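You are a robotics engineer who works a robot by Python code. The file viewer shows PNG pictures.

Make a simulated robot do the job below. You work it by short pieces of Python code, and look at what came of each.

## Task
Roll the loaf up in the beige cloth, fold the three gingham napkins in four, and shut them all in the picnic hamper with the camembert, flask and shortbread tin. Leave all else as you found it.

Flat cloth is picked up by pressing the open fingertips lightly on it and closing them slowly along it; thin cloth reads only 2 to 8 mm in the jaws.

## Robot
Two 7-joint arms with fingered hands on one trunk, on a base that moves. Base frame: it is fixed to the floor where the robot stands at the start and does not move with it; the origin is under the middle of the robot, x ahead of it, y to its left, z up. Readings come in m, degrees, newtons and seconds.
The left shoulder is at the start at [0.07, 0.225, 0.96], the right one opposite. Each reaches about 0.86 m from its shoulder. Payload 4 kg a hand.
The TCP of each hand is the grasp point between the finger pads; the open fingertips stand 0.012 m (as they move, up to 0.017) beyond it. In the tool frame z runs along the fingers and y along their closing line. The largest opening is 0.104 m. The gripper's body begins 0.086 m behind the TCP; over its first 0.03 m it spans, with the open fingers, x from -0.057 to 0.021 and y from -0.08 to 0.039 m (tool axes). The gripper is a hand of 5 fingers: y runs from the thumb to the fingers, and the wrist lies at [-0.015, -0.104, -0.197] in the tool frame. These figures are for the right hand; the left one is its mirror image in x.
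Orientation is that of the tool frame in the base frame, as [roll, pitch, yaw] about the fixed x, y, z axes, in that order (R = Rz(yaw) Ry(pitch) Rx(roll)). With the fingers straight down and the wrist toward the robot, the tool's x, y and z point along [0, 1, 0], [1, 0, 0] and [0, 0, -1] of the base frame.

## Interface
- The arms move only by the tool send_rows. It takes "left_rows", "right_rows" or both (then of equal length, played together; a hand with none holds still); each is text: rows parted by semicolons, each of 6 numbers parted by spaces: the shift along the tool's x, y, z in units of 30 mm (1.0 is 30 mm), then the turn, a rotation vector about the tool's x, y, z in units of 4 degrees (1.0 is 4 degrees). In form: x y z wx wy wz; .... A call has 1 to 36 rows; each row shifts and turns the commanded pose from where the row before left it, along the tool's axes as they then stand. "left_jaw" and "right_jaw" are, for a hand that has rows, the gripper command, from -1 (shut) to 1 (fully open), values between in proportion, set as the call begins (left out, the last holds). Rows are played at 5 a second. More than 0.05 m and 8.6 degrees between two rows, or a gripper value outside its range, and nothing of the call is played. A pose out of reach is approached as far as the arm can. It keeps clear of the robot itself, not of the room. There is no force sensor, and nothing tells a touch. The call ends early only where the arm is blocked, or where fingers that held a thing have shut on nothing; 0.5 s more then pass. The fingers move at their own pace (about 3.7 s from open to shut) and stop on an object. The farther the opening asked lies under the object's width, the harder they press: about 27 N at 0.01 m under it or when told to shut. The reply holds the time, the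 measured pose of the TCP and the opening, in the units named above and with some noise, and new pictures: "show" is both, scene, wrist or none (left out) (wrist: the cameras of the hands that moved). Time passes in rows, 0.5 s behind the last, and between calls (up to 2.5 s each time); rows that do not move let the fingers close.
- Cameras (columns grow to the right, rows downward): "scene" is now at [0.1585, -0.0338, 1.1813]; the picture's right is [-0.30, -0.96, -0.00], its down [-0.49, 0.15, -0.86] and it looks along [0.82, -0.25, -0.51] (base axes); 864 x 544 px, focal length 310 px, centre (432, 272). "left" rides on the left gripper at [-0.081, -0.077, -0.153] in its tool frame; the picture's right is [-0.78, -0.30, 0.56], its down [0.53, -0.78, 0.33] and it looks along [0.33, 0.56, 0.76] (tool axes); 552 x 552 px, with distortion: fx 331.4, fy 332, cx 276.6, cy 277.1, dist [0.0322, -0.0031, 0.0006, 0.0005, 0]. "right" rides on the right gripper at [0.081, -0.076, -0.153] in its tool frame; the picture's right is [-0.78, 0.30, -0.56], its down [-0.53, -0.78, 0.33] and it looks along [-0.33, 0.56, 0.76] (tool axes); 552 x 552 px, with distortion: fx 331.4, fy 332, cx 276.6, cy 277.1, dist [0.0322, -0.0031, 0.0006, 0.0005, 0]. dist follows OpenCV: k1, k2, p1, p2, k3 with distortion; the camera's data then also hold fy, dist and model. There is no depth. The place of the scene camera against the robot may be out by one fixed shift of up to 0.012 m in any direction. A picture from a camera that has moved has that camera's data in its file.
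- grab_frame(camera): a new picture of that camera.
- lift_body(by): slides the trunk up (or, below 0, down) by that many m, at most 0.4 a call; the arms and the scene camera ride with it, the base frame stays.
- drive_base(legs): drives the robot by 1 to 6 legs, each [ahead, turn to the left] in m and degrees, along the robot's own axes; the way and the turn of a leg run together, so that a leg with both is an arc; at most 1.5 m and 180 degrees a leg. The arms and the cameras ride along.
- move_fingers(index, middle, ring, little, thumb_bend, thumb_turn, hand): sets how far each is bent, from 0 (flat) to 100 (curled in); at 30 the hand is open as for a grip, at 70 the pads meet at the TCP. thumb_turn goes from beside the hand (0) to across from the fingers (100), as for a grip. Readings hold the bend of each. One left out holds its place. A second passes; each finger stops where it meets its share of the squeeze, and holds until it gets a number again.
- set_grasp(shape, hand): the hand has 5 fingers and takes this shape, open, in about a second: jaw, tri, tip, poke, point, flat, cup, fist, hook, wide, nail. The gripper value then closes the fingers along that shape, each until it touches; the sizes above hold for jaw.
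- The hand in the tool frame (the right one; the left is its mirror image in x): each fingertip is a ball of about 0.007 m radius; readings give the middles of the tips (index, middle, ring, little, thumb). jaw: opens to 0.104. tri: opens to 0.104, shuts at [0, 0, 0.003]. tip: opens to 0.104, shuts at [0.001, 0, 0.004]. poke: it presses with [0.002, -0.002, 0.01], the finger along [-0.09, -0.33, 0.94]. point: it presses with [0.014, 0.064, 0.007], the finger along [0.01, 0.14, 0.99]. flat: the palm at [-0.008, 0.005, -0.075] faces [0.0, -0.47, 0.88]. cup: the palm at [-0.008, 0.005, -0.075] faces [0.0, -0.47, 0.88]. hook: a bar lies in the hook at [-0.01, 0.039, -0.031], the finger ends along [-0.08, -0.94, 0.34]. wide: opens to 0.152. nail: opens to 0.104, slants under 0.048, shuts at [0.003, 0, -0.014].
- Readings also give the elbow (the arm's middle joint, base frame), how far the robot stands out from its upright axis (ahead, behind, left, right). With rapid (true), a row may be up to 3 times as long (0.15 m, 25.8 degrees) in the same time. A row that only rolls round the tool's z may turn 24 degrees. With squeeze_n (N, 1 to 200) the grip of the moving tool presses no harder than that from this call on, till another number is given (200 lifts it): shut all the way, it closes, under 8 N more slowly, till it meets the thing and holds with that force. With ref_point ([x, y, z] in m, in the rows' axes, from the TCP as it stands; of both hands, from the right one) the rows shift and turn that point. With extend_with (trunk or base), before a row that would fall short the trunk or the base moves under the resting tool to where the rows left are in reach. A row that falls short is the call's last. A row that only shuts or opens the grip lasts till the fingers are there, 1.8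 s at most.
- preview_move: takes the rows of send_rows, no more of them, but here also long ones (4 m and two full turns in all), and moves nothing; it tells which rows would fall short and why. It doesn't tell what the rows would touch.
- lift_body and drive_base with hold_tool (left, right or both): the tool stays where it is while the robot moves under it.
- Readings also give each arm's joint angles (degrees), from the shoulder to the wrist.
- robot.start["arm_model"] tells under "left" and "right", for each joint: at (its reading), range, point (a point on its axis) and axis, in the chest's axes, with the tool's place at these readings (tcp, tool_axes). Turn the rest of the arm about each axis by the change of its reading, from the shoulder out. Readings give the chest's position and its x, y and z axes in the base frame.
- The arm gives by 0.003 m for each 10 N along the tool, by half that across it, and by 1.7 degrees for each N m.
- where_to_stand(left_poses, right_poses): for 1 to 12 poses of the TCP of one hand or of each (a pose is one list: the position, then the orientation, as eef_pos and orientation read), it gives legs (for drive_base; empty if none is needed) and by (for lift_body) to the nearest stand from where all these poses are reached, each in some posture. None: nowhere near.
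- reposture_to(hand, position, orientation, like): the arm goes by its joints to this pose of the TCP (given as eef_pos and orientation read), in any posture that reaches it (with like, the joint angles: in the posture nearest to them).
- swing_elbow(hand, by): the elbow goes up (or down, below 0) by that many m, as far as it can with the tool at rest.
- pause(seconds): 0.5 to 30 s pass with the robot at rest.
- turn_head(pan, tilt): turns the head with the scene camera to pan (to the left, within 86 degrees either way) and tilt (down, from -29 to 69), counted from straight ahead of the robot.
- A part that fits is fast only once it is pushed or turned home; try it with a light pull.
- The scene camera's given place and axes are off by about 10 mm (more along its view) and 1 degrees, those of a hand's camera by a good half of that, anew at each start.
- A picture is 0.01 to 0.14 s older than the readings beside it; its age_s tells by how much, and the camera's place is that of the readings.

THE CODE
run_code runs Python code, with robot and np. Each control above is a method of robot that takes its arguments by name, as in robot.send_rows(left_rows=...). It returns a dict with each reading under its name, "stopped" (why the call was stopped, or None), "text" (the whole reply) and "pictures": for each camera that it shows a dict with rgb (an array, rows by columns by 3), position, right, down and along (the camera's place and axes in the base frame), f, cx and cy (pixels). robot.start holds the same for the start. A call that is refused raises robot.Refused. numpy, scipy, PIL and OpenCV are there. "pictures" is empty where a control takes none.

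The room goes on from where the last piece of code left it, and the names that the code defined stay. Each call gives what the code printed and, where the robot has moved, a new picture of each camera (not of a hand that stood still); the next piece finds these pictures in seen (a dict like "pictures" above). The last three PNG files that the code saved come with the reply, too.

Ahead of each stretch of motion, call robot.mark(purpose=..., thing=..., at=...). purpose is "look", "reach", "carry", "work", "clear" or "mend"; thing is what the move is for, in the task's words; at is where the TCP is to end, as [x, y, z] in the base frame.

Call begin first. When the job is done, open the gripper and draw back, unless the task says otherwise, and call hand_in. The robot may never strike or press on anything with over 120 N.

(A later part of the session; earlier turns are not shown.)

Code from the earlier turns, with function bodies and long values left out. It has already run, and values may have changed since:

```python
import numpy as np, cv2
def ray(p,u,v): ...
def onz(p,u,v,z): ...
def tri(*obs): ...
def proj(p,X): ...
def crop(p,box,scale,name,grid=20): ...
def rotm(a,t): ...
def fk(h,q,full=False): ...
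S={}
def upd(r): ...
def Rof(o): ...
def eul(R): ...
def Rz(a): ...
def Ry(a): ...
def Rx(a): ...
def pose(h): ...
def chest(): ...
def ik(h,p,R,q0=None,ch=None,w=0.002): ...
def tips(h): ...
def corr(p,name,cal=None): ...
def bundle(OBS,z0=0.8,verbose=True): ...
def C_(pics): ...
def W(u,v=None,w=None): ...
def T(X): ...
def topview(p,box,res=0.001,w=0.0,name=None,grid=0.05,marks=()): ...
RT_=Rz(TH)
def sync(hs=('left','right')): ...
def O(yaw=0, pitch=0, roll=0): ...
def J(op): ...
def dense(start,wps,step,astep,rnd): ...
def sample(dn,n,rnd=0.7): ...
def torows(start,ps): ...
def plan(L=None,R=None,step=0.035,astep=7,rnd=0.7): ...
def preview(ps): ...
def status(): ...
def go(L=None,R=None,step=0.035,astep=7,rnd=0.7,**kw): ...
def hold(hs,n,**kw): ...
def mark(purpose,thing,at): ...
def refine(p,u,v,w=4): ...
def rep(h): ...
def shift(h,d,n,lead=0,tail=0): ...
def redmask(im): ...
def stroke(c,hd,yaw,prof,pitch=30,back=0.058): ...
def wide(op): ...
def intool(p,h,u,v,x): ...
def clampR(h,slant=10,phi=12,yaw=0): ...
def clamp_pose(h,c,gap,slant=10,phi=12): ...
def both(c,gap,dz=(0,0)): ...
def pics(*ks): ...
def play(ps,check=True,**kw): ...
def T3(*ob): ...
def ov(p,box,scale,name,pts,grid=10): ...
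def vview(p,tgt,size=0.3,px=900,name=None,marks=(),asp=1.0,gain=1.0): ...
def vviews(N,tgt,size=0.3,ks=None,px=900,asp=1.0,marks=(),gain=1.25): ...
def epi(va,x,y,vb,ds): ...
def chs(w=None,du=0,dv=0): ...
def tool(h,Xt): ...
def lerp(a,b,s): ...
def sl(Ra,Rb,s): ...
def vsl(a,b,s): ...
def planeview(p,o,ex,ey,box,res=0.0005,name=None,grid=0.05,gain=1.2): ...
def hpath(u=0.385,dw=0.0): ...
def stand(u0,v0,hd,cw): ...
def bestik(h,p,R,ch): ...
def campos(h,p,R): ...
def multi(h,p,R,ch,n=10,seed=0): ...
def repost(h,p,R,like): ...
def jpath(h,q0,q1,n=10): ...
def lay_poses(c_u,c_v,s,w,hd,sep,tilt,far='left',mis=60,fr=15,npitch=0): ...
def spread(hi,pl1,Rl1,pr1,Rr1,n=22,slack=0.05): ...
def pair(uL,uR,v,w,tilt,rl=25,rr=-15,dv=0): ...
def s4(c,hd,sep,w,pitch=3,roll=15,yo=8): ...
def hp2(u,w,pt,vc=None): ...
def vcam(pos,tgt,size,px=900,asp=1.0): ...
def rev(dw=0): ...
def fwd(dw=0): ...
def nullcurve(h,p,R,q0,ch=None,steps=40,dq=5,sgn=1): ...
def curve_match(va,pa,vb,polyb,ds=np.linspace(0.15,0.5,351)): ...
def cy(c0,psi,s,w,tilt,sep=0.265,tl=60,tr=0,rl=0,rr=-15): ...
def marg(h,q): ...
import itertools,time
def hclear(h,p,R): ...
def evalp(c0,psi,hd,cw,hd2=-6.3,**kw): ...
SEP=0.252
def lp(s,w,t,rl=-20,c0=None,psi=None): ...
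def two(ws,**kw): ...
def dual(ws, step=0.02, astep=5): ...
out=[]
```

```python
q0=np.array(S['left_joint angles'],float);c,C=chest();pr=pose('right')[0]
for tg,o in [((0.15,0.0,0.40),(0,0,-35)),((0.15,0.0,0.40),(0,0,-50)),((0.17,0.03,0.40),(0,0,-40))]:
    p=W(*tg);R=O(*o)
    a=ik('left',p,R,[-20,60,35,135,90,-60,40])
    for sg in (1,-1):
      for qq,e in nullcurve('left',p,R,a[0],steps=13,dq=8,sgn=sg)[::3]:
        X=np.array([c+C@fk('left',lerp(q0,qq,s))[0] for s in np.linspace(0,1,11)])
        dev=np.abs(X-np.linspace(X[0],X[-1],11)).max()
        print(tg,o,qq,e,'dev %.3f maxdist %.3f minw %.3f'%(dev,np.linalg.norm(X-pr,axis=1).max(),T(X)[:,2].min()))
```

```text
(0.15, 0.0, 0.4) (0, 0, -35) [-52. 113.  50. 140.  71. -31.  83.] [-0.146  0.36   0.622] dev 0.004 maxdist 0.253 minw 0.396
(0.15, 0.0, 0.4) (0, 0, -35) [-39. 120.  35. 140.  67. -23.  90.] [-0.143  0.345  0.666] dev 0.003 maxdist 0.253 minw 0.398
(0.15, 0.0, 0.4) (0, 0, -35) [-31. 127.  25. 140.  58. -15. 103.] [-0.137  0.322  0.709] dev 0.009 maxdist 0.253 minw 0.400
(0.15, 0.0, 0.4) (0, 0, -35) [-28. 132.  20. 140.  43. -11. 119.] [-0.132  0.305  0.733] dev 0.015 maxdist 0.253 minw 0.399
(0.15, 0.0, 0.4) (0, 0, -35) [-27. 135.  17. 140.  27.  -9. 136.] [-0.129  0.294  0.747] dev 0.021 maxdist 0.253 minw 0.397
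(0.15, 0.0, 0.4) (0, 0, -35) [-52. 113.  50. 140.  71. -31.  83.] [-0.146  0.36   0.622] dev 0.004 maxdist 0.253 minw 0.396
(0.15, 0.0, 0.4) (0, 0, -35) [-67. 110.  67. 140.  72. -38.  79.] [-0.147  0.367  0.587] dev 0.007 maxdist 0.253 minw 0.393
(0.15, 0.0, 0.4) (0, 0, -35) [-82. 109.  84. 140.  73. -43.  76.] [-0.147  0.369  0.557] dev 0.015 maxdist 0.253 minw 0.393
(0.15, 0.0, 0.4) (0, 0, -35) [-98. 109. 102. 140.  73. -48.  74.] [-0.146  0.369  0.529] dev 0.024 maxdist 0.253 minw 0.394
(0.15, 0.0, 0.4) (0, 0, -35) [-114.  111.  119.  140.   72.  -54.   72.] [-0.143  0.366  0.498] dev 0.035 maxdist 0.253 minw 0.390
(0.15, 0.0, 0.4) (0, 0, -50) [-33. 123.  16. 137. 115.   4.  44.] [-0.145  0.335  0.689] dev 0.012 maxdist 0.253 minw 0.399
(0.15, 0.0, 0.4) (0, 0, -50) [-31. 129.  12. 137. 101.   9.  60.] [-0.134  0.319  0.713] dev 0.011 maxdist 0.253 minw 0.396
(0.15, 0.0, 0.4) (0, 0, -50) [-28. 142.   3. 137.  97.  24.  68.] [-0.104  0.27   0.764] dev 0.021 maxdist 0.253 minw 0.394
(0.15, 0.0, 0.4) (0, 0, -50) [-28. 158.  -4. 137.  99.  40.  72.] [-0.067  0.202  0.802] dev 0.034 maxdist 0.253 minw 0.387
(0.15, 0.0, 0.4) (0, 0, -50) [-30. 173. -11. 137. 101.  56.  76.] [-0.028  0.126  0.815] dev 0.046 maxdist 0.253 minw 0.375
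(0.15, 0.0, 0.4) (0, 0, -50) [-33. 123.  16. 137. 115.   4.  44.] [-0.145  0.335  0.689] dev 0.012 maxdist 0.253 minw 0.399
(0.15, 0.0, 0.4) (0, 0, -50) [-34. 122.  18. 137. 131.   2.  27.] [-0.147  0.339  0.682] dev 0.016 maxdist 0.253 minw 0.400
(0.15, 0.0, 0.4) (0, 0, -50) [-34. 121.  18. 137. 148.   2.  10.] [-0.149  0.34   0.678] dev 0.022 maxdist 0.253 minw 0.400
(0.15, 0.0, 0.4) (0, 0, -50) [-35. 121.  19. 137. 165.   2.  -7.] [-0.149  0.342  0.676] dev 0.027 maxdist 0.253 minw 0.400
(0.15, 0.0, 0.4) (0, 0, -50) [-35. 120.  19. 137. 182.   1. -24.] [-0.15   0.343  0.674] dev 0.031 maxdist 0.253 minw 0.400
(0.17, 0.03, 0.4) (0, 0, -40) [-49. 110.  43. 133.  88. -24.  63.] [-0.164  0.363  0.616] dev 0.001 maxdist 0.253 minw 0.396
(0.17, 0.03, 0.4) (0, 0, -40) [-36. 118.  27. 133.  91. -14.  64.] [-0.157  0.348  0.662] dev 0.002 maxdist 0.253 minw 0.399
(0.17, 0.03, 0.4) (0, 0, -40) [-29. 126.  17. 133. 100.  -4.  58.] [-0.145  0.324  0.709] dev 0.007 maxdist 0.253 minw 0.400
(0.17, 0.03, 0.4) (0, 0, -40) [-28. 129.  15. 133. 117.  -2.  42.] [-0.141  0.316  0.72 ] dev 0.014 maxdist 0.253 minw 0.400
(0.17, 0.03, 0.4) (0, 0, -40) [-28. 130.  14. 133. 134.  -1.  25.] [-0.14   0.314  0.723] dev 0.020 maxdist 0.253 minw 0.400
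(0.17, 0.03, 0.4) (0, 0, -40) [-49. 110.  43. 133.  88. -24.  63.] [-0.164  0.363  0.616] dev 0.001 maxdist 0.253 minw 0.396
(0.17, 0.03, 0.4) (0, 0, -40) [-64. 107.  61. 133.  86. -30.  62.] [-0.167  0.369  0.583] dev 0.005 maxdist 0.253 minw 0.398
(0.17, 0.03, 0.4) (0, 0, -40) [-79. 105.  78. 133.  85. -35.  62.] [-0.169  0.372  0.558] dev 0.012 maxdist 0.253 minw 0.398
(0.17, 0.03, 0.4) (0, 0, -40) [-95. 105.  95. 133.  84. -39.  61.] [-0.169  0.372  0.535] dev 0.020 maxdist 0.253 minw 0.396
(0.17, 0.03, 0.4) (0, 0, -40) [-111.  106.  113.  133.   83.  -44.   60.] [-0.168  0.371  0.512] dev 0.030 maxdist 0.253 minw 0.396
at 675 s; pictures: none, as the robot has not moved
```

```python
for tg,o in [((0.15,0.0,0.40),(0,0,-35)),((0.15,0.0,0.40),(0,0,-50)),((0.17,0.03,0.40),(0,0,-45))]:
    p=W(*tg);R=O(*o)
    a=ik('left',p,R,[20,30,-5,135,80,-90,60])
    for sg in (1,-1):
      for qq,e in nullcurve('left',p,R,a[0],steps=10,dq=8,sgn=sg)[::3]:
        X=np.array([c+C@fk('left',lerp(q0,qq,s))[0] for s in np.linspace(0,1,11)])
        dev=np.abs(X-np.linspace(X[0],X[-1],11)).max()
        print(tg,o,qq,e,'dev %.3f maxdist %.3f minw %.3f'%(dev,np.linalg.norm(X-pr,axis=1).max(),T(X)[:,2].min()))
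```

```text
(0.15, 0.0, 0.4) (0, 0, -35) [ 28.  35. -11. 140.  65. -94.  56.] [-0.099  0.258  0.312] dev 0.103 maxdist 0.349 minw 0.364
(0.15, 0.0, 0.4) (0, 0, -35) [ 33.  49. -21. 140.  69. -79.  62.] [-0.119  0.312  0.368] dev 0.094 maxdist 0.337 minw 0.375
(0.15, 0.0, 0.4) (0, 0, -35) [ 43.  60. -34. 140.  71. -67.  67.] [-0.133  0.345  0.426] dev 0.090 maxdist 0.329 minw 0.386
(0.15, 0.0, 0.4) (0, 0, -35) [ 56.  67. -50. 140.  72. -58.  70.] [-0.141  0.361  0.473] dev 0.089 maxdist 0.327 minw 0.390
(0.15, 0.0, 0.4) (0, 0, -35) [ 28.  35. -11. 140.  65. -94.  56.] [-0.099  0.258  0.312] dev 0.103 maxdist 0.349 minw 0.364
(0.15, 0.0, 0.4) (0, 0, -35) [  26.   20.   -3.  140.   59. -107.   48.] [-0.073  0.188  0.273] dev 0.115 maxdist 0.363 minw 0.355
(0.15, 0.0, 0.4) (0, 0, -35) [  26.    6.    4.  140.   51. -120.   39.] [-0.047  0.113  0.257] dev 0.129 maxdist 0.379 minw 0.346
(0.15, 0.0, 0.4) (0, 0, -35) [  28.   -7.    9.  140.   40. -130.   27.] [-0.023  0.043  0.261] dev 0.150 maxdist 0.396 minw 0.337
(0.15, 0.0, 0.4) (0, 0, -50) [ 16.  32.  -1. 137.  72. -84.  51.] [-0.142  0.234  0.279] dev 0.103 maxdist 0.345 minw 0.367
(0.15, 0.0, 0.4) (0, 0, -50) [ 18.  47.  -9. 137.  76. -69.  56.] [-0.166  0.296  0.332] dev 0.092 maxdist 0.331 minw 0.378
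(0.15, 0.0, 0.4) (0, 0, -50) [ 23.  60. -20. 137.  79. -55.  59.] [-0.18   0.338  0.395] dev 0.085 maxdist 0.321 minw 0.382
(0.15, 0.0, 0.4) (0, 0, -50) [ 35.  70. -35. 137.  81. -44.  62.] [-0.184  0.359  0.449] dev 0.082 maxdist 0.317 minw 0.392
(0.15, 0.0, 0.4) (0, 0, -50) [ 16.  32.  -1. 137.  72. -84.  51.] [-0.142  0.234  0.279] dev 0.103 maxdist 0.345 minw 0.367
(0.15, 0.0, 0.4) (0, 0, -50) [  17.   16.    6.  137.   67. -100.   46.] [-0.11   0.162  0.247] dev 0.117 maxdist 0.360 minw 0.359
(0.15, 0.0, 0.4) (0, 0, -50) [  20.    2.   13.  137.   60. -114.   38.] [-0.075  0.087  0.239] dev 0.132 maxdist 0.377 minw 0.355
(0.15, 0.0, 0.4) (0, 0, -50) [  24.  -12.   20.  137.   50. -126.   28.] [-0.04   0.019  0.253] dev 0.156 maxdist 0.396 minw 0.348
(0.17, 0.03, 0.4) (0, 0, -45) [ 21.  35.  -1. 132.  73. -86.  48.] [-0.128  0.252  0.297] dev 0.106 maxdist 0.353 minw 0.377
(0.17, 0.03, 0.4) (0, 0, -45) [ 23.  49. -10. 132.  78. -71.  52.] [-0.154  0.308  0.351] dev 0.096 maxdist 0.339 minw 0.385
(0.17, 0.03, 0.4) (0, 0, -45) [ 29.  62. -23. 132.  82. -58.  54.] [-0.17   0.345  0.412] dev 0.089 maxdist 0.330 minw 0.385
(0.17, 0.03, 0.4) (0, 0, -45) [ 41.  70. -38. 132.  85. -48.  56.] [-0.177  0.362  0.461] dev 0.087 maxdist 0.327 minw 0.394
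(0.17, 0.03, 0.4) (0, 0, -45) [ 21.  35.  -1. 132.  73. -86.  48.] [-0.128  0.252  0.297] dev 0.106 maxdist 0.353 minw 0.377
(0.17, 0.03, 0.4) (0, 0, -45) [  22.   20.    6.  132.   67. -101.   42.] [-0.094  0.184  0.262] dev 0.121 maxdist 0.369 minw 0.368
(0.17, 0.03, 0.4) (0, 0, -45) [  24.    5.   13.  132.   59. -115.   35.] [-0.057  0.112  0.251] dev 0.140 maxdist 0.387 minw 0.358
(0.17, 0.03, 0.4) (0, 0, -45) [  28.   -8.   20.  132.   48. -126.   25.] [-0.022  0.047  0.262] dev 0.165 maxdist 0.409 minw 0.353
at 675 s; pictures: none, as the robot has not moved
```

```python
def lq(s,w,t,ol,c0=None,psi=None):
    a=lp(s,w,t,c0=c0,psi=psi);return ((a[0][0],O(*ol)),a[1])
for dz in (0.075,0.13):
 for c0,psi in [((0.24,-0.03),57),((0.265,-0.02),55)]:
  for yl,pl_,rl2 in [(-20,10,-25),(-25,12,-10),(0,8,-30)]:
    k=dict(c0=c0,psi=psi)
    ws=[lq(0.02,0.325+dz,0,(yl*0.5,0,-30),**k),lq(0.08,0.255+dz,0,(yl,0,-25),**k),lq(0.215,0.14+dz,6,(yl,3,-20),**k),lq(0.15,0.13+dz,10,(yl,5,rl2),**k),lq(0.078,0.093+dz,15,(yl,pl_*0.7,rl2),**k),lq(0.0,0.018+dz,20,(yl,pl_,rl2),**k)]
    ps=dual(ws,step=0.028,astep=7);t=preview(ps);print(dz,c0,psi,(yl,pl_,rl2),len(ps['left']),'%.3f'%hclear('right',*lp(0.016,0.022,20,**k)[1]),t[:120].replace('\n',' '))
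```

```text
0.075 (0.24, -0.03) 57 (-20, 10, -25) 24 0.041 left hand would fall short: row 13, 14, 17, 18, 19, 20, 21, 22, 23, 24 (row 13: joint 1, 5 at its end (1 is at the shoul
0.075 (0.24, -0.03) 57 (-25, 12, -10) 24 0.041 left hand would fall short: row 13, 14, 22, 23, 24 (row 13: joint 1, 5 at its end (1 is at the shoulder); short by 0.019
0.075 (0.24, -0.03) 57 (0, 8, -30) 24 0.041 left hand would fall short: row 20, 21, 22, 23, 24 (row 20: joint 1, 2 at its end (1 is at the shoulder); short by 0.024
0.075 (0.265, -0.02) 55 (-20, 10, -25) 24 0.034 left hand would fall short: row 12, 13, 14, 18, 19, 20, 21, 22, 23, 24 (row 12: joint 1, 5 at its end (1 is at the shoul
0.075 (0.265, -0.02) 55 (-25, 12, -10) 24 0.034 left hand would fall short: row 12, 13, 14, 22, 23, 24 (row 12: joint 1, 5 at its end (1 is at the shoulder); short by 0
0.075 (0.265, -0.02) 55 (0, 8, -30) 24 0.034 left hand would fall short: row 14, 15, 16, 17, 18, 19, 20, 21, 24 (row 14: joint 1, 5 at its end (1 is at the shoulder)
0.13 (0.24, -0.03) 57 (-20, 10, -25) 24 0.041 left hand would fall short: row 20, 21, 22, 23, 24 (row 20: joint 1, 5 at its end (1 is at the shoulder); short by 0.019
0.13 (0.24, -0.03) 57 (-25, 12, -10) 24 0.041 left hand would fall short: row 23, 24 (row 23: joint 1, 2 at its end (1 is at the shoulder); short by 0.015 m and 1.0 d
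0.13 (0.24, -0.03) 57 (0, 8, -30) 24 0.041 left hand would fall short: row 22, 23, 24 (row 22: joint 1, 2 at its end (1 is at the shoulder); short by 0.004 m and 0
0.13 (0.265, -0.02) 55 (-20, 10, -25) 25 0.034 left hand would fall short: row 15, 20, 21, 22, 23, 24, 25 (row 15: joint 1, 5 at its end (1 is at the shoulder); short 
0.13 (0.265, -0.02) 55 (-25, 12, -10) 25 0.034 left hand would fall short: row 15, 25 (row 15: joint 1, 5 at its end (1 is at the shoulder); short by 0.022 m and 1.0 d
0.13 (0.265, -0.02) 55 (0, 8, -30) 25 0.034 left hand would fall short: row 20, 24, 25 (row 20: joint 1, 5 at its end (1 is at the shoulder); short by 0.009 m and 0
at 675 s; pictures: scene
```

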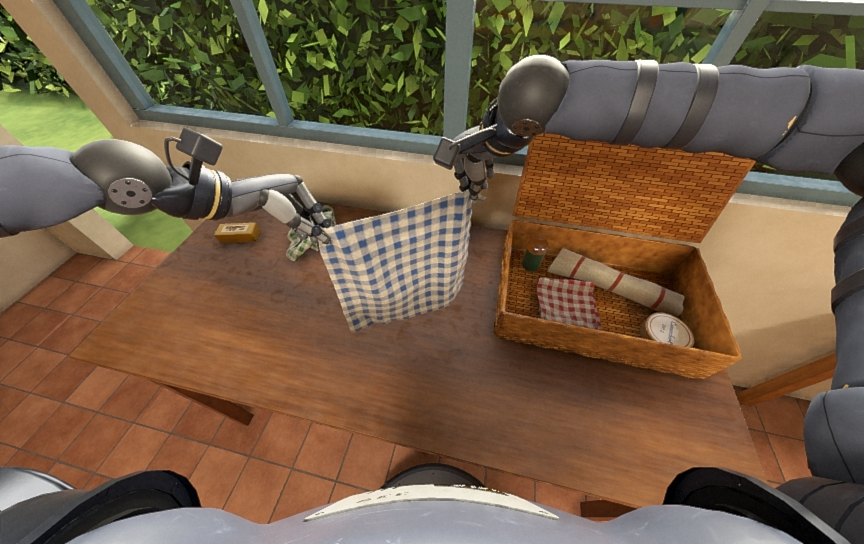

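```python
p,R=pose('left');q=np.array([-36.8,61.0,54.7,137.2,88.6,-66.8,43.0])
for hd in np.linspace(-6.3,13.4,10): q=ik('left',p,R,q,stand(-0.212,-0.1925,hd,0.5427))[0]
print('model',q,'real',S['left_joint angles'])
for s,w,o in [(0.08,0.42,(15,20,-60)),(0.10,0.44,(20,25,-55)),(0.13,0.42,(25,25,-55)),(0.13,0.40,(30,25,-50)),(0.16,0.40,(30,30,-50))]:
    ps=dual([lq(s,w,0,o)],step=0.02)
    q=np.array(S['left_joint angles'],float)
    for pp,RR in ps['left']: a=ik('left',pp,RR,q);q=a[0]
    print(s,w,o,a[:3],preview(ps)[:100].replace('\n',' '))
```

```text
model [-46.2 111.1  41.9 126.2  98.9 -27.4  48. ] real [-43.1, 112.4, 37.9, 126.2, 100.2, -25.6, 47.6]
0.08 0.42 (15, 20, -60) (array([-39.2,  75.3,  27.4, 135.9, 101.6, -10.5,  26.6]), 0.0, 0.0) every row is in reach left fingertips at the last pose, as now bent (base frame): [[0.725, -0.986, 1
0.1 0.44 (20, 25, -55) (array([-38.5,  73.3,  32. , 139.3,  59.5, -14.7,  65.1]), 0.0, 0.0) every row is in reach left fingertips at the last pose, as now bent (base frame): [[0.734, -0.968, 1
0.13 0.42 (25, 25, -55) (array([-34.7,  71.6,  25.4, 136.3,  45.1, -14.4,  76. ]), 0.0, 0.0) every row is in reach left fingertips at the last pose, as now bent (base frame): [[0.747, -0.94, 1.
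0.13 0.4 (30, 25, -50) (array([-35.6,  74.4,  21.2, 140.8,  11.6, -24.4, 106. ]), 0.0, 0.0) every row is in reach left fingertips at the last pose, as now bent (base frame): [[0.748, -0.939, 1
0.16 0.4 (30, 30, -50) (array([-30.9,  70.9,  17.8, 135.5,  11.4, -18.5, 100. ]), 0.0, 0.0) every row is in reach left fingertips at the last pose, as now bent (base frame): [[0.76, -0.912, 1.
at 675 s; pictures: scene
```

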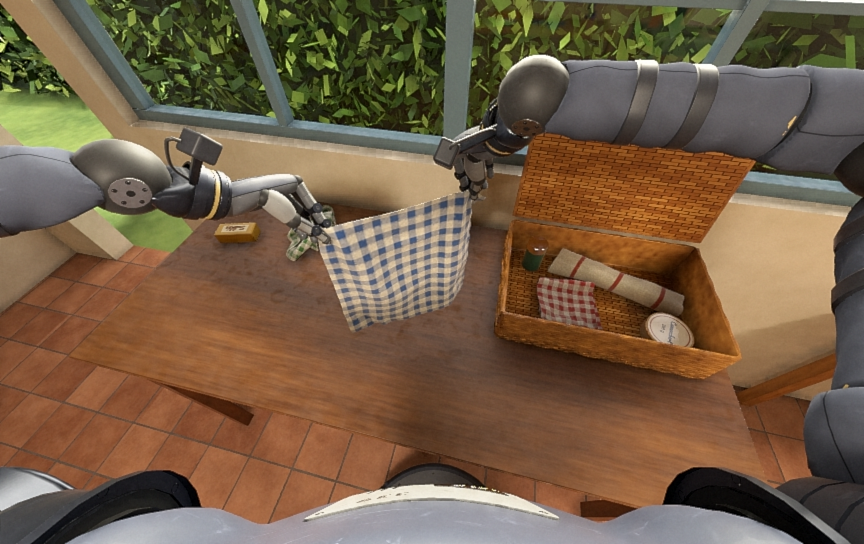

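```python
C0=(0.23,-0.035);PSI=59
ps=dual([lq(0.06,0.42,0,(10,18,-58))],step=0.016,astep=4)
q=np.array(S['left_joint angles'],float)
for pp,RR in ps['left']: a=ik('left',pp,RR,q);q=a[0]
print(q)
if q[1]<84:
    play(ps)
    print(T(S['left_elbow']))
    if S['left_joint angles'][1]<86:
        r=robot.swing_elbow(hand='left',by=-0.16);upd(r);print(r['text'][:120]);status();print(T(S['left_elbow']))
```

```text
[-39.5  80.5  27.7 135.8 110.1 -11.3  21. ]
left T [0.1527 0.0813 0.4201] err [-0.0002  0.      0.0001] ang 0.3 open 0.0 q [-41.9, 81.3, 28.0, 135.5, 113.5, -9.4, 16.4]
right T [ 0.369  -0.0485  0.42  ] err [ 0.0001 -0.      0.    ] ang 0.2 open 0.0 q [103.4, 21.9, -96.9, 94.7, 69.3, -60.0, 24.3]
t 677.6 chest [-0.2121 -0.1925  0.5509] stopped None
[-0.2854  0.3575  0.509 ]
time: 679.1
left_eef_pos: [0.7184, -0.9969, 1.2202]
left_orientation: [148.6, 53.7, 79.3]
left_opening: 0.0
left_shape: 
left T [0.1529 0.0812 0.4202] err [ 0.     -0.0001  0.0002] ang 0.2 open 0.0 q [-13.1, 52.3, 15.8, 135.5, 88.9, -41.1, 30.9]
right T [ 0.369  -0.0489  0.4197] err [ 0.0001 -0.0004 -0.0003] ang 0.2 open 0.0 q [103.4, 22.0, -96.9, 94.8, 69.3, -60.0, 24.4]
t 679.1 chest [-0.212  -0.1925  0.5509] stopped None
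[-0.2824  0.294   0.354 ]
at 679 s; pictures: scene, right, left
```

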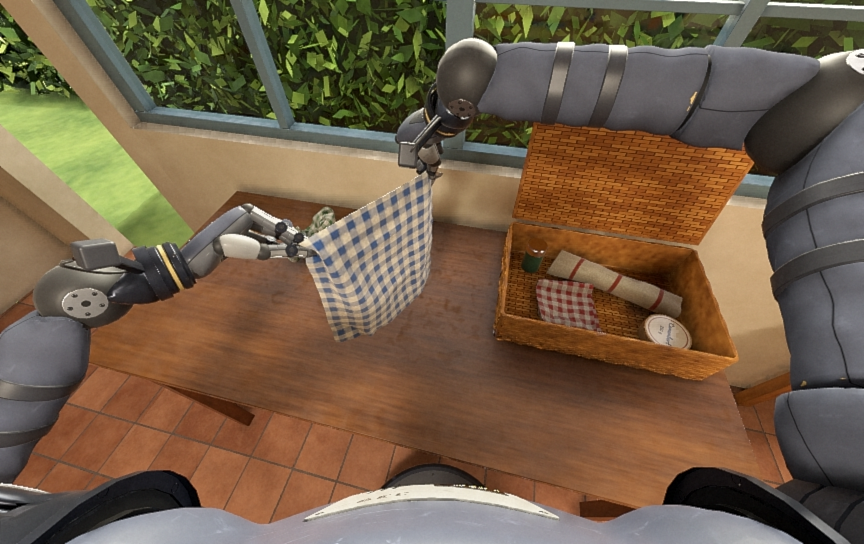

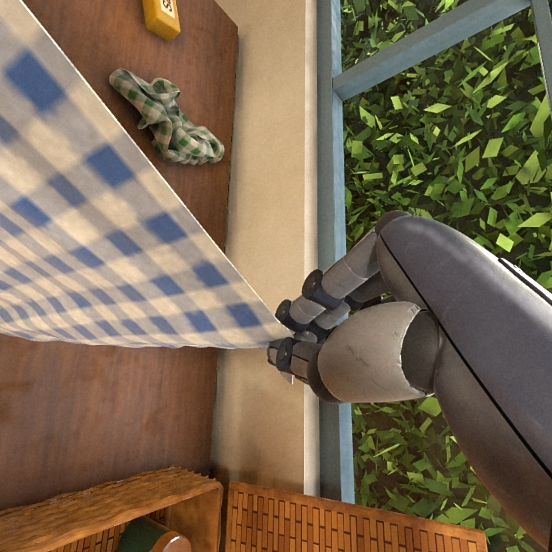

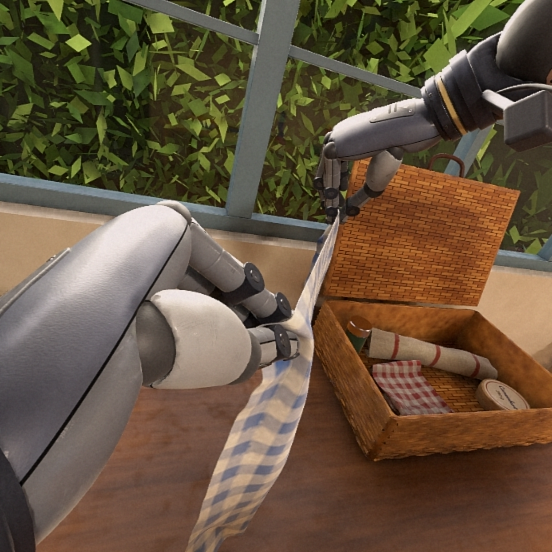

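```python
dz=0.09
def route(dz): return [lq(0.02,0.315+dz,0,(5,5,-42)),lq(0.028,0.285+dz,0,(5,3,-35)),lq(0.08,0.255+dz,0,(5,0,-28)),lq(0.22,0.138+dz,6,(5,3,-20)),lq(0.15,0.13+dz,10,(5,6,-20)),lq(0.078,0.093+dz,15,(5,10,-20)),lq(0.0,0.018+dz,20,(5,14,-20))]
ps=dual(route(dz),step=0.028,astep=7);t=preview(ps);print(len(ps['left']),t[:200])
q=np.array(S['left_joint angles'],float)
for i,(pp,RR) in enumerate(ps['left']):
    a=ik('left',pp,RR,q);q=a[0]
    if i%3==0 or i==len(ps['left'])-1: print(q,a[1],T(a[3])-[0,0,dz])
if t.startswith('every'):
    r=robot.lift_body(by=-dz);upd(r);sync()
    ps=dual(route(0)[:4],step=0.014,astep=4)
    play(ps)
    N=pics()
    topview(N['scene'],(0.0,0.55,-0.3,0.35),0.0007,w=0.002,name='top.png')
    V=vviews(N,[0.26,0.03,0.04],0.4,asp=1.2,px=800,ks=['left','right'])
```

```text
25 every row is in reach
left fingertips at the last pose, as now bent (base frame): [[0.698, -1.058, 0.907], [0.693, -1.041, 0.901], [0.69, -1.025, 0.899], [0.686, -1.007, 0.905], [0.689, -1.053, 0.904]
[-10.3  56.8  13.5 138.3  82.8 -45.   40.2] 0.0 [-0.2727  0.3112  0.284 ]
[ 38.4  84.1 -42.6 142.   71.6 -37.8  65.3] 0.0009 [-0.232   0.3696  0.433 ]
[ 41.7  79.7 -46.6 136.1  69.9 -46.4  59.3] 0.0 [-0.2129  0.3698  0.415 ]
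[ 40.1  77.3 -49.4 125.9  69.9 -44.4  48.3] 0.0 [-0.2051  0.3681  0.403 ]
[ 38.2  73.8 -52.1 113.6  70.8 -39.4  36.2] 0.0 [-0.1944  0.3641  0.384 ]
[ 35.1  71.5 -53.4 109.3  66.  -34.8  34.3] 0.0 [-0.1907  0.3607  0.37  ]
[ 22.8  71.3 -49.9 121.4  39.4 -33.3  56.5] 0.0 [-0.2103  0.3555  0.355 ]
[  5.9  63.4 -45.  126.2  11.6 -35.1  69.7] 0.0 [-0.2337  0.3306  0.303 ]
[ -7.6  51.5 -43.2 122.8  -9.7 -33.2  72.9] 0.0 [-0.2674  0.2826  0.245 ]
left T [0.2356 0.2171 0.1366] err [ 0.0003 -0.0013 -0.0014] ang 0.4 open 0.0 q [16.8, 58.3, -22.1, 104.2, 67.5, -51.2, 19.4]
right T [0.452  0.0889 0.1372] err [ 0.0007  0.0002 -0.0008] ang 0.3 open 0.0 q [76.2, -7.0, -94.7, 43.0, 53.7, -36.7, 11.6]
t 687.6 chest [-0.2125 -0.1927  0.4607] stopped None
at 688 s; pictures: scene, right, left, top.png, v_left.png, v_right.png
```

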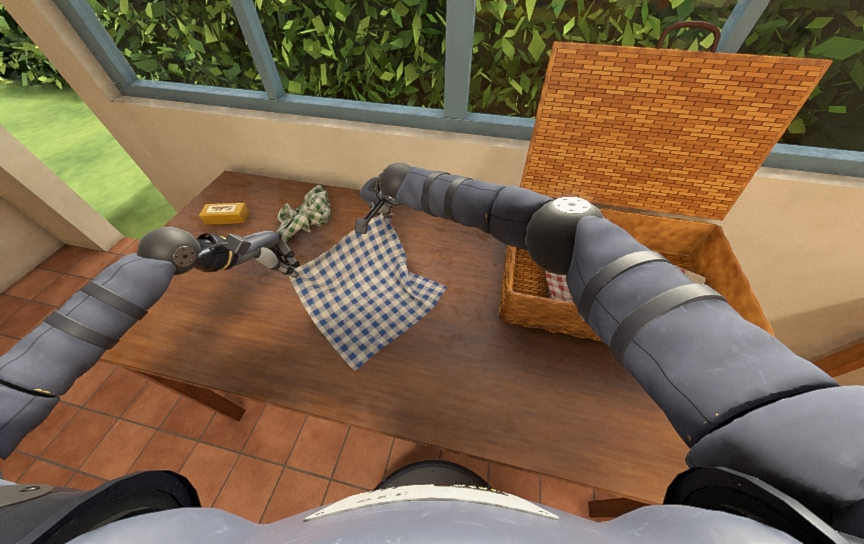

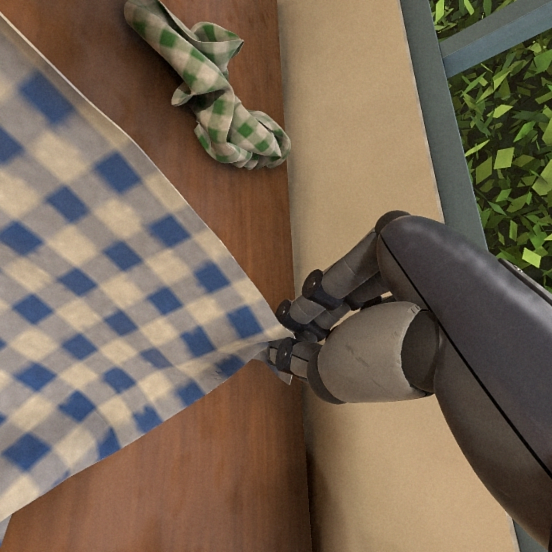

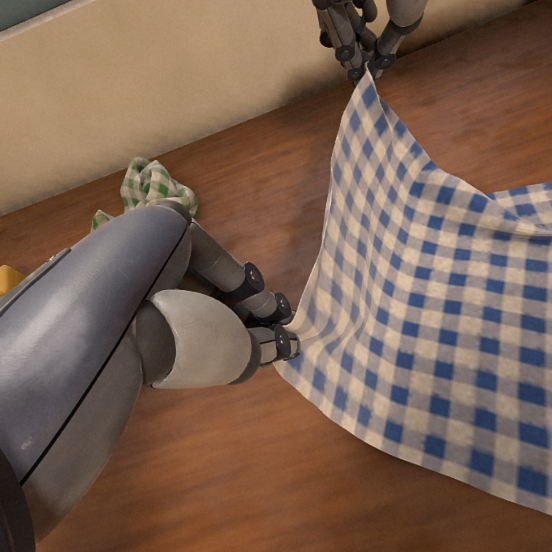

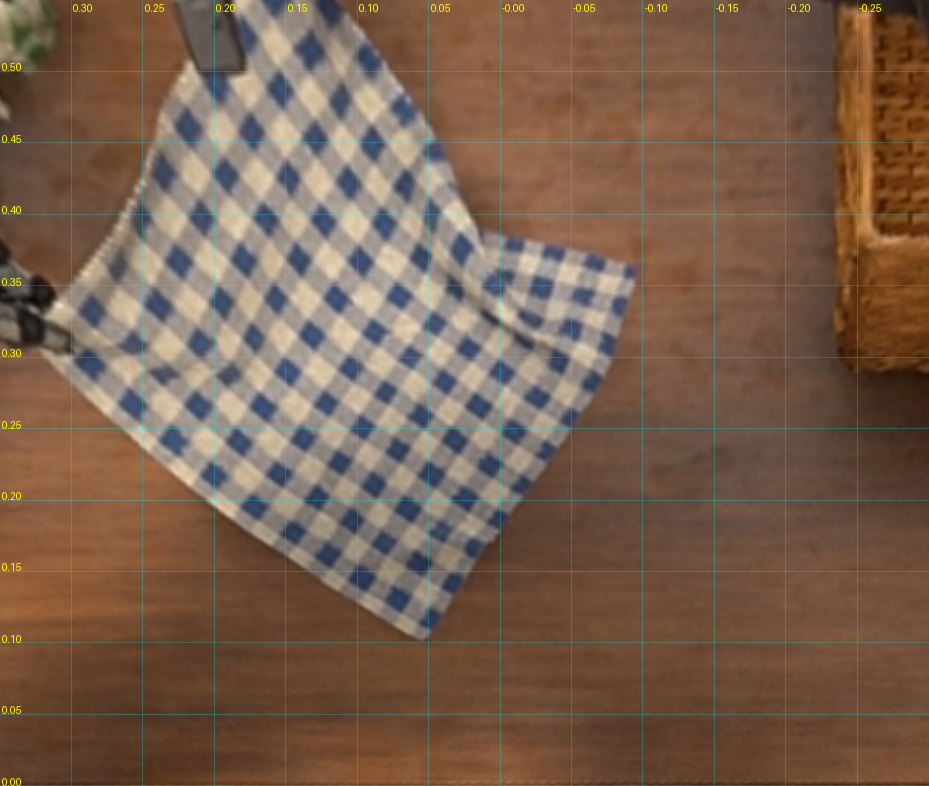

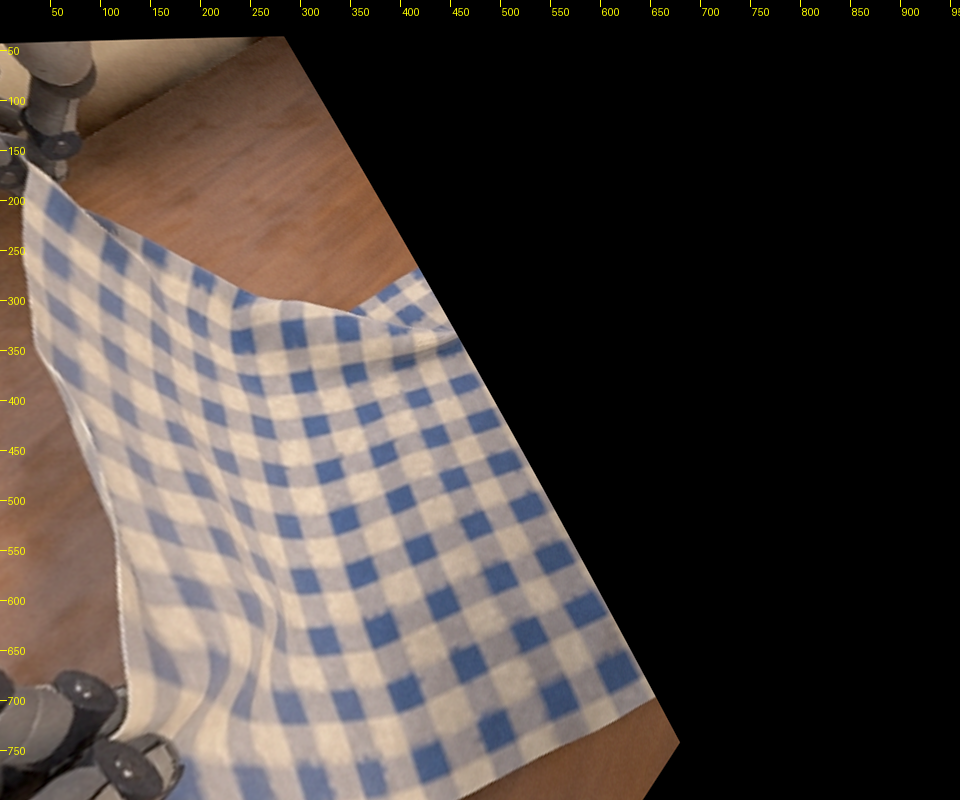

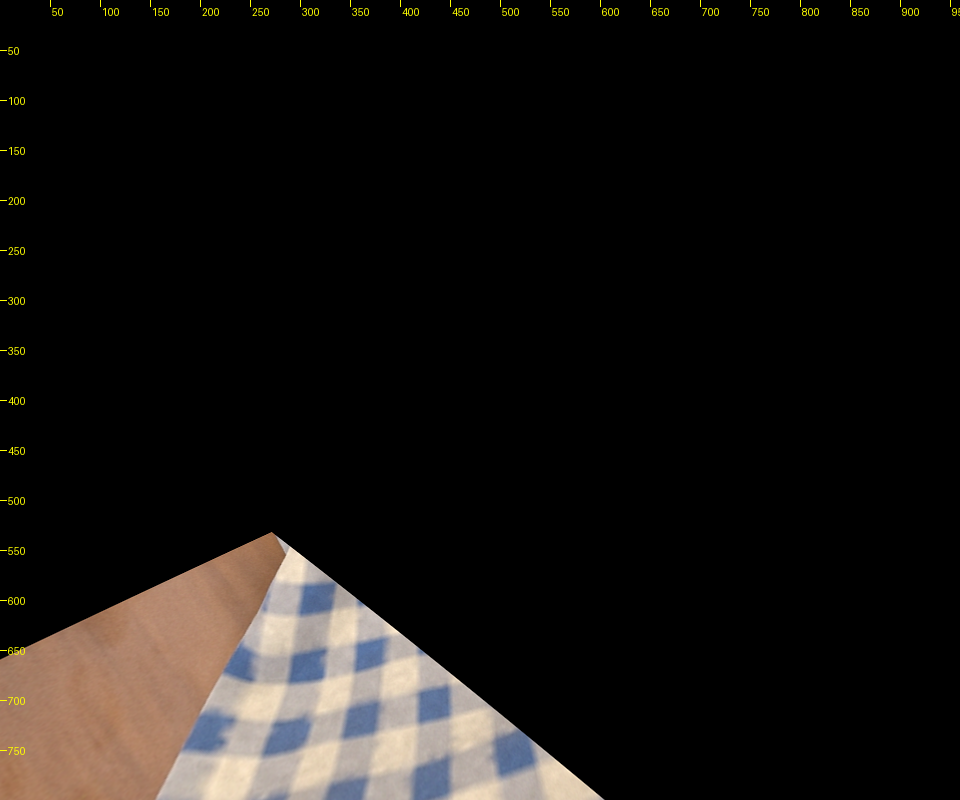

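```python
def lq2(s,w,t,ol,rr,tr=5,de=0):
    a=cy(C0,PSI,s,w,t,sep=SEP,tr=tr,rr=rr);e=RT_@np.array([-np.sin(np.radians(PSI)),np.cos(np.radians(PSI)),0])
    return ((a[0][0]+e*de,O(*ol)),(a[1][0]+e*de,a[1][1]))
ps=dual([lq2(0.17,0.20,4,(5,2,-24),-35),lq2(0.095,0.262,0,(5,0,-28),-45)],step=0.016,astep=5)
mark('mend','blue gingham napkin',ps['right'][-1][0])
play(ps)
N=pics()
V=vviews(N,[0.33,-0.03,0.1],0.4,asp=1.2,px=800)
```

```text
left T [0.1709 0.1112 0.261 ] err [ 0.     -0.0002 -0.001 ] ang 0.0 open 0.0 q [19.3, 65.6, -15.1, 130.5, 71.6, -64.0, 46.9]
right T [ 0.387  -0.0188  0.261 ] err [ 0.     -0.0003 -0.001 ] ang 0.3 open 0.0 q [89.2, 11.5, -97.4, 93.9, 32.1, -73.4, 29.0]
t 691.2 chest [-0.2124 -0.1925  0.4587] stopped None
at 692 s; pictures: scene, right, left, v_scene.png, v_left.png, v_right.png
```

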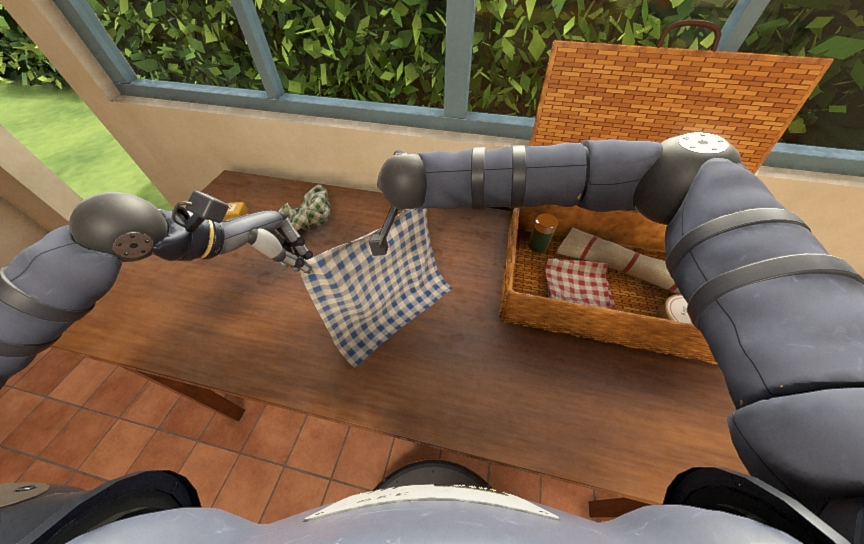

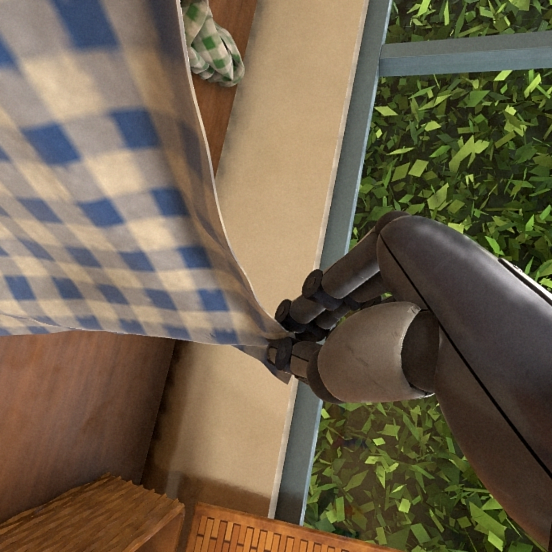

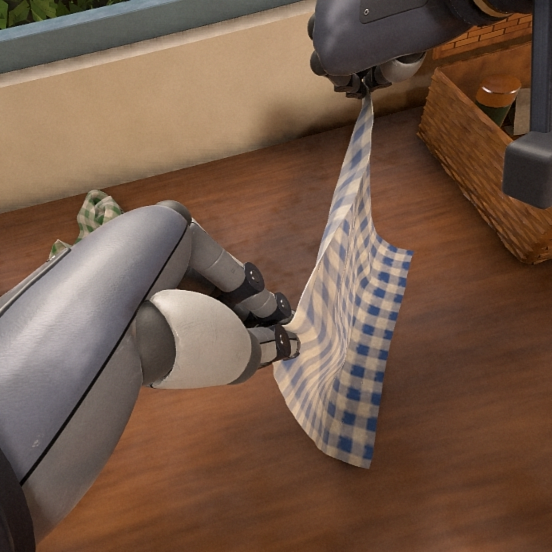

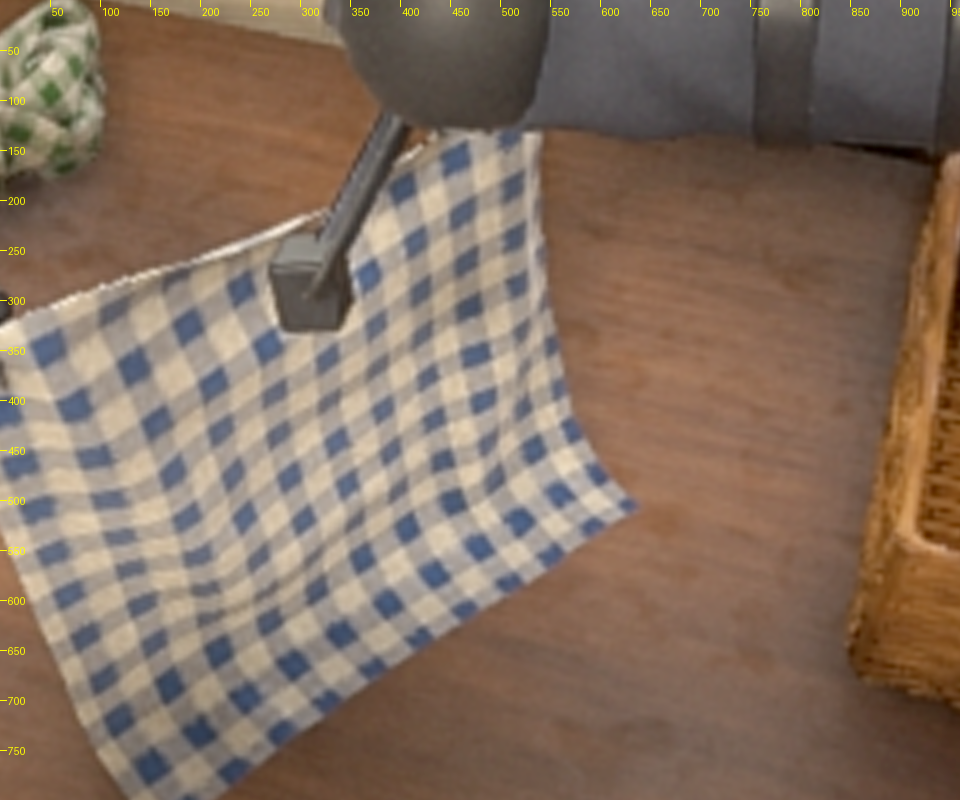

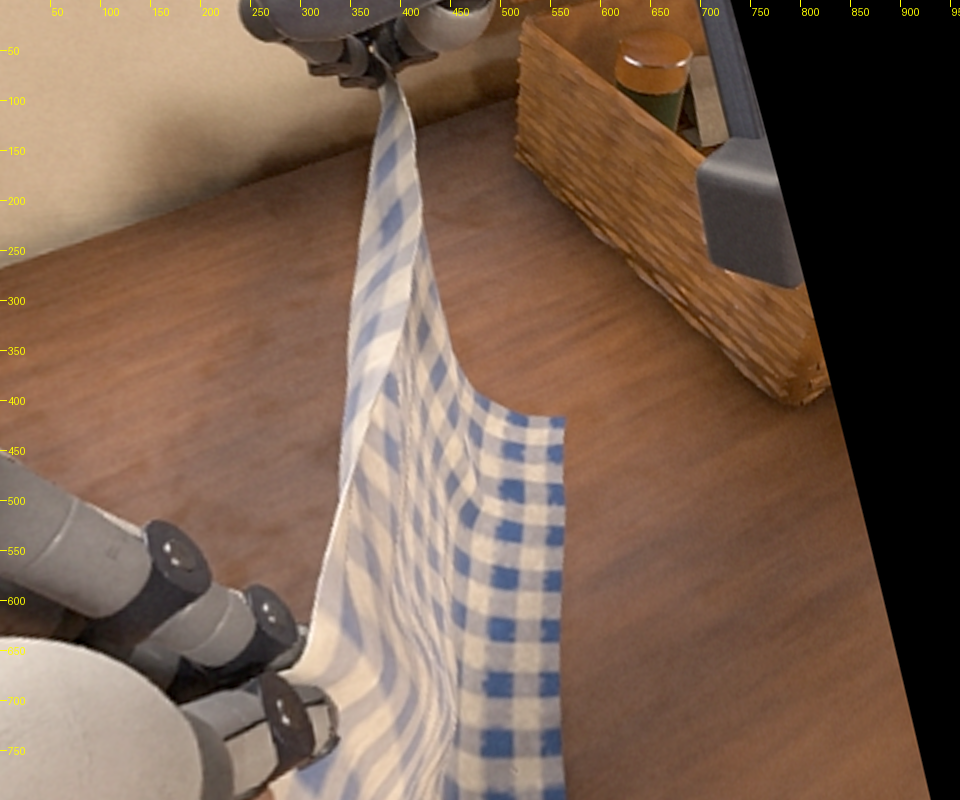

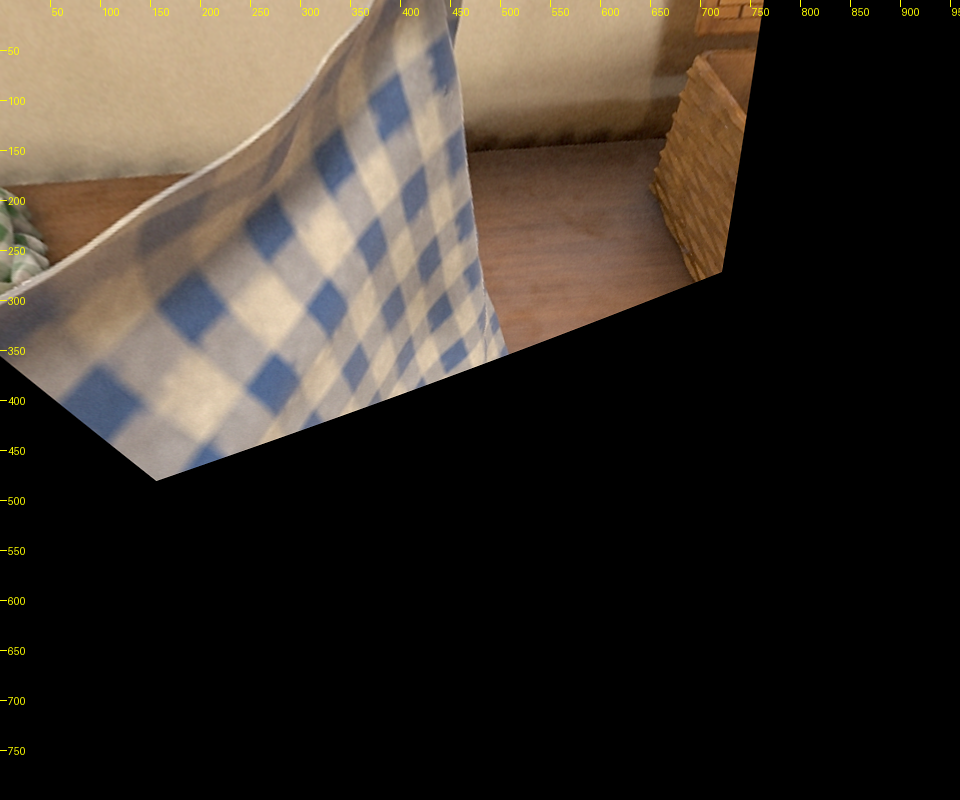

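```python
SEP=0.259
ps=dual([lq2(0.165,0.21,3,(5,2,-24),-44,de=-0.004),lq2(0.232,0.135,6,(5,3,-20),-42,de=-0.005)],step=0.014,astep=5)
mark('work','blue gingham napkin',ps['right'][-1][0])
play(ps)
N=pics()
topview(N['scene'],(0.0,0.55,-0.3,0.35),0.0007,w=0.002,name='top.png')
topview(N['left'],(0.0,0.55,-0.3,0.35),0.0007,w=0.002,name='topl.png');None
```

```text
left T [0.2432 0.2269 0.1336] err [ 0.0005 -0.0011 -0.0014] ang 0.4 open 0.0 q [18.4, 57.5, -22.6, 101.3, 68.6, -51.4, 17.1]
right T [0.4652 0.0939 0.1343] err [ 0.0004 -0.0007 -0.0007] ang 0.2 open 0.0 q [70.6, -13.6, -93.2, 39.6, 18.3, -44.3, 23.8]
t 695.5 chest [-0.2123 -0.1927  0.4607] stopped None
at 696 s; pictures: scene, right, left, top.png, topl.png
```

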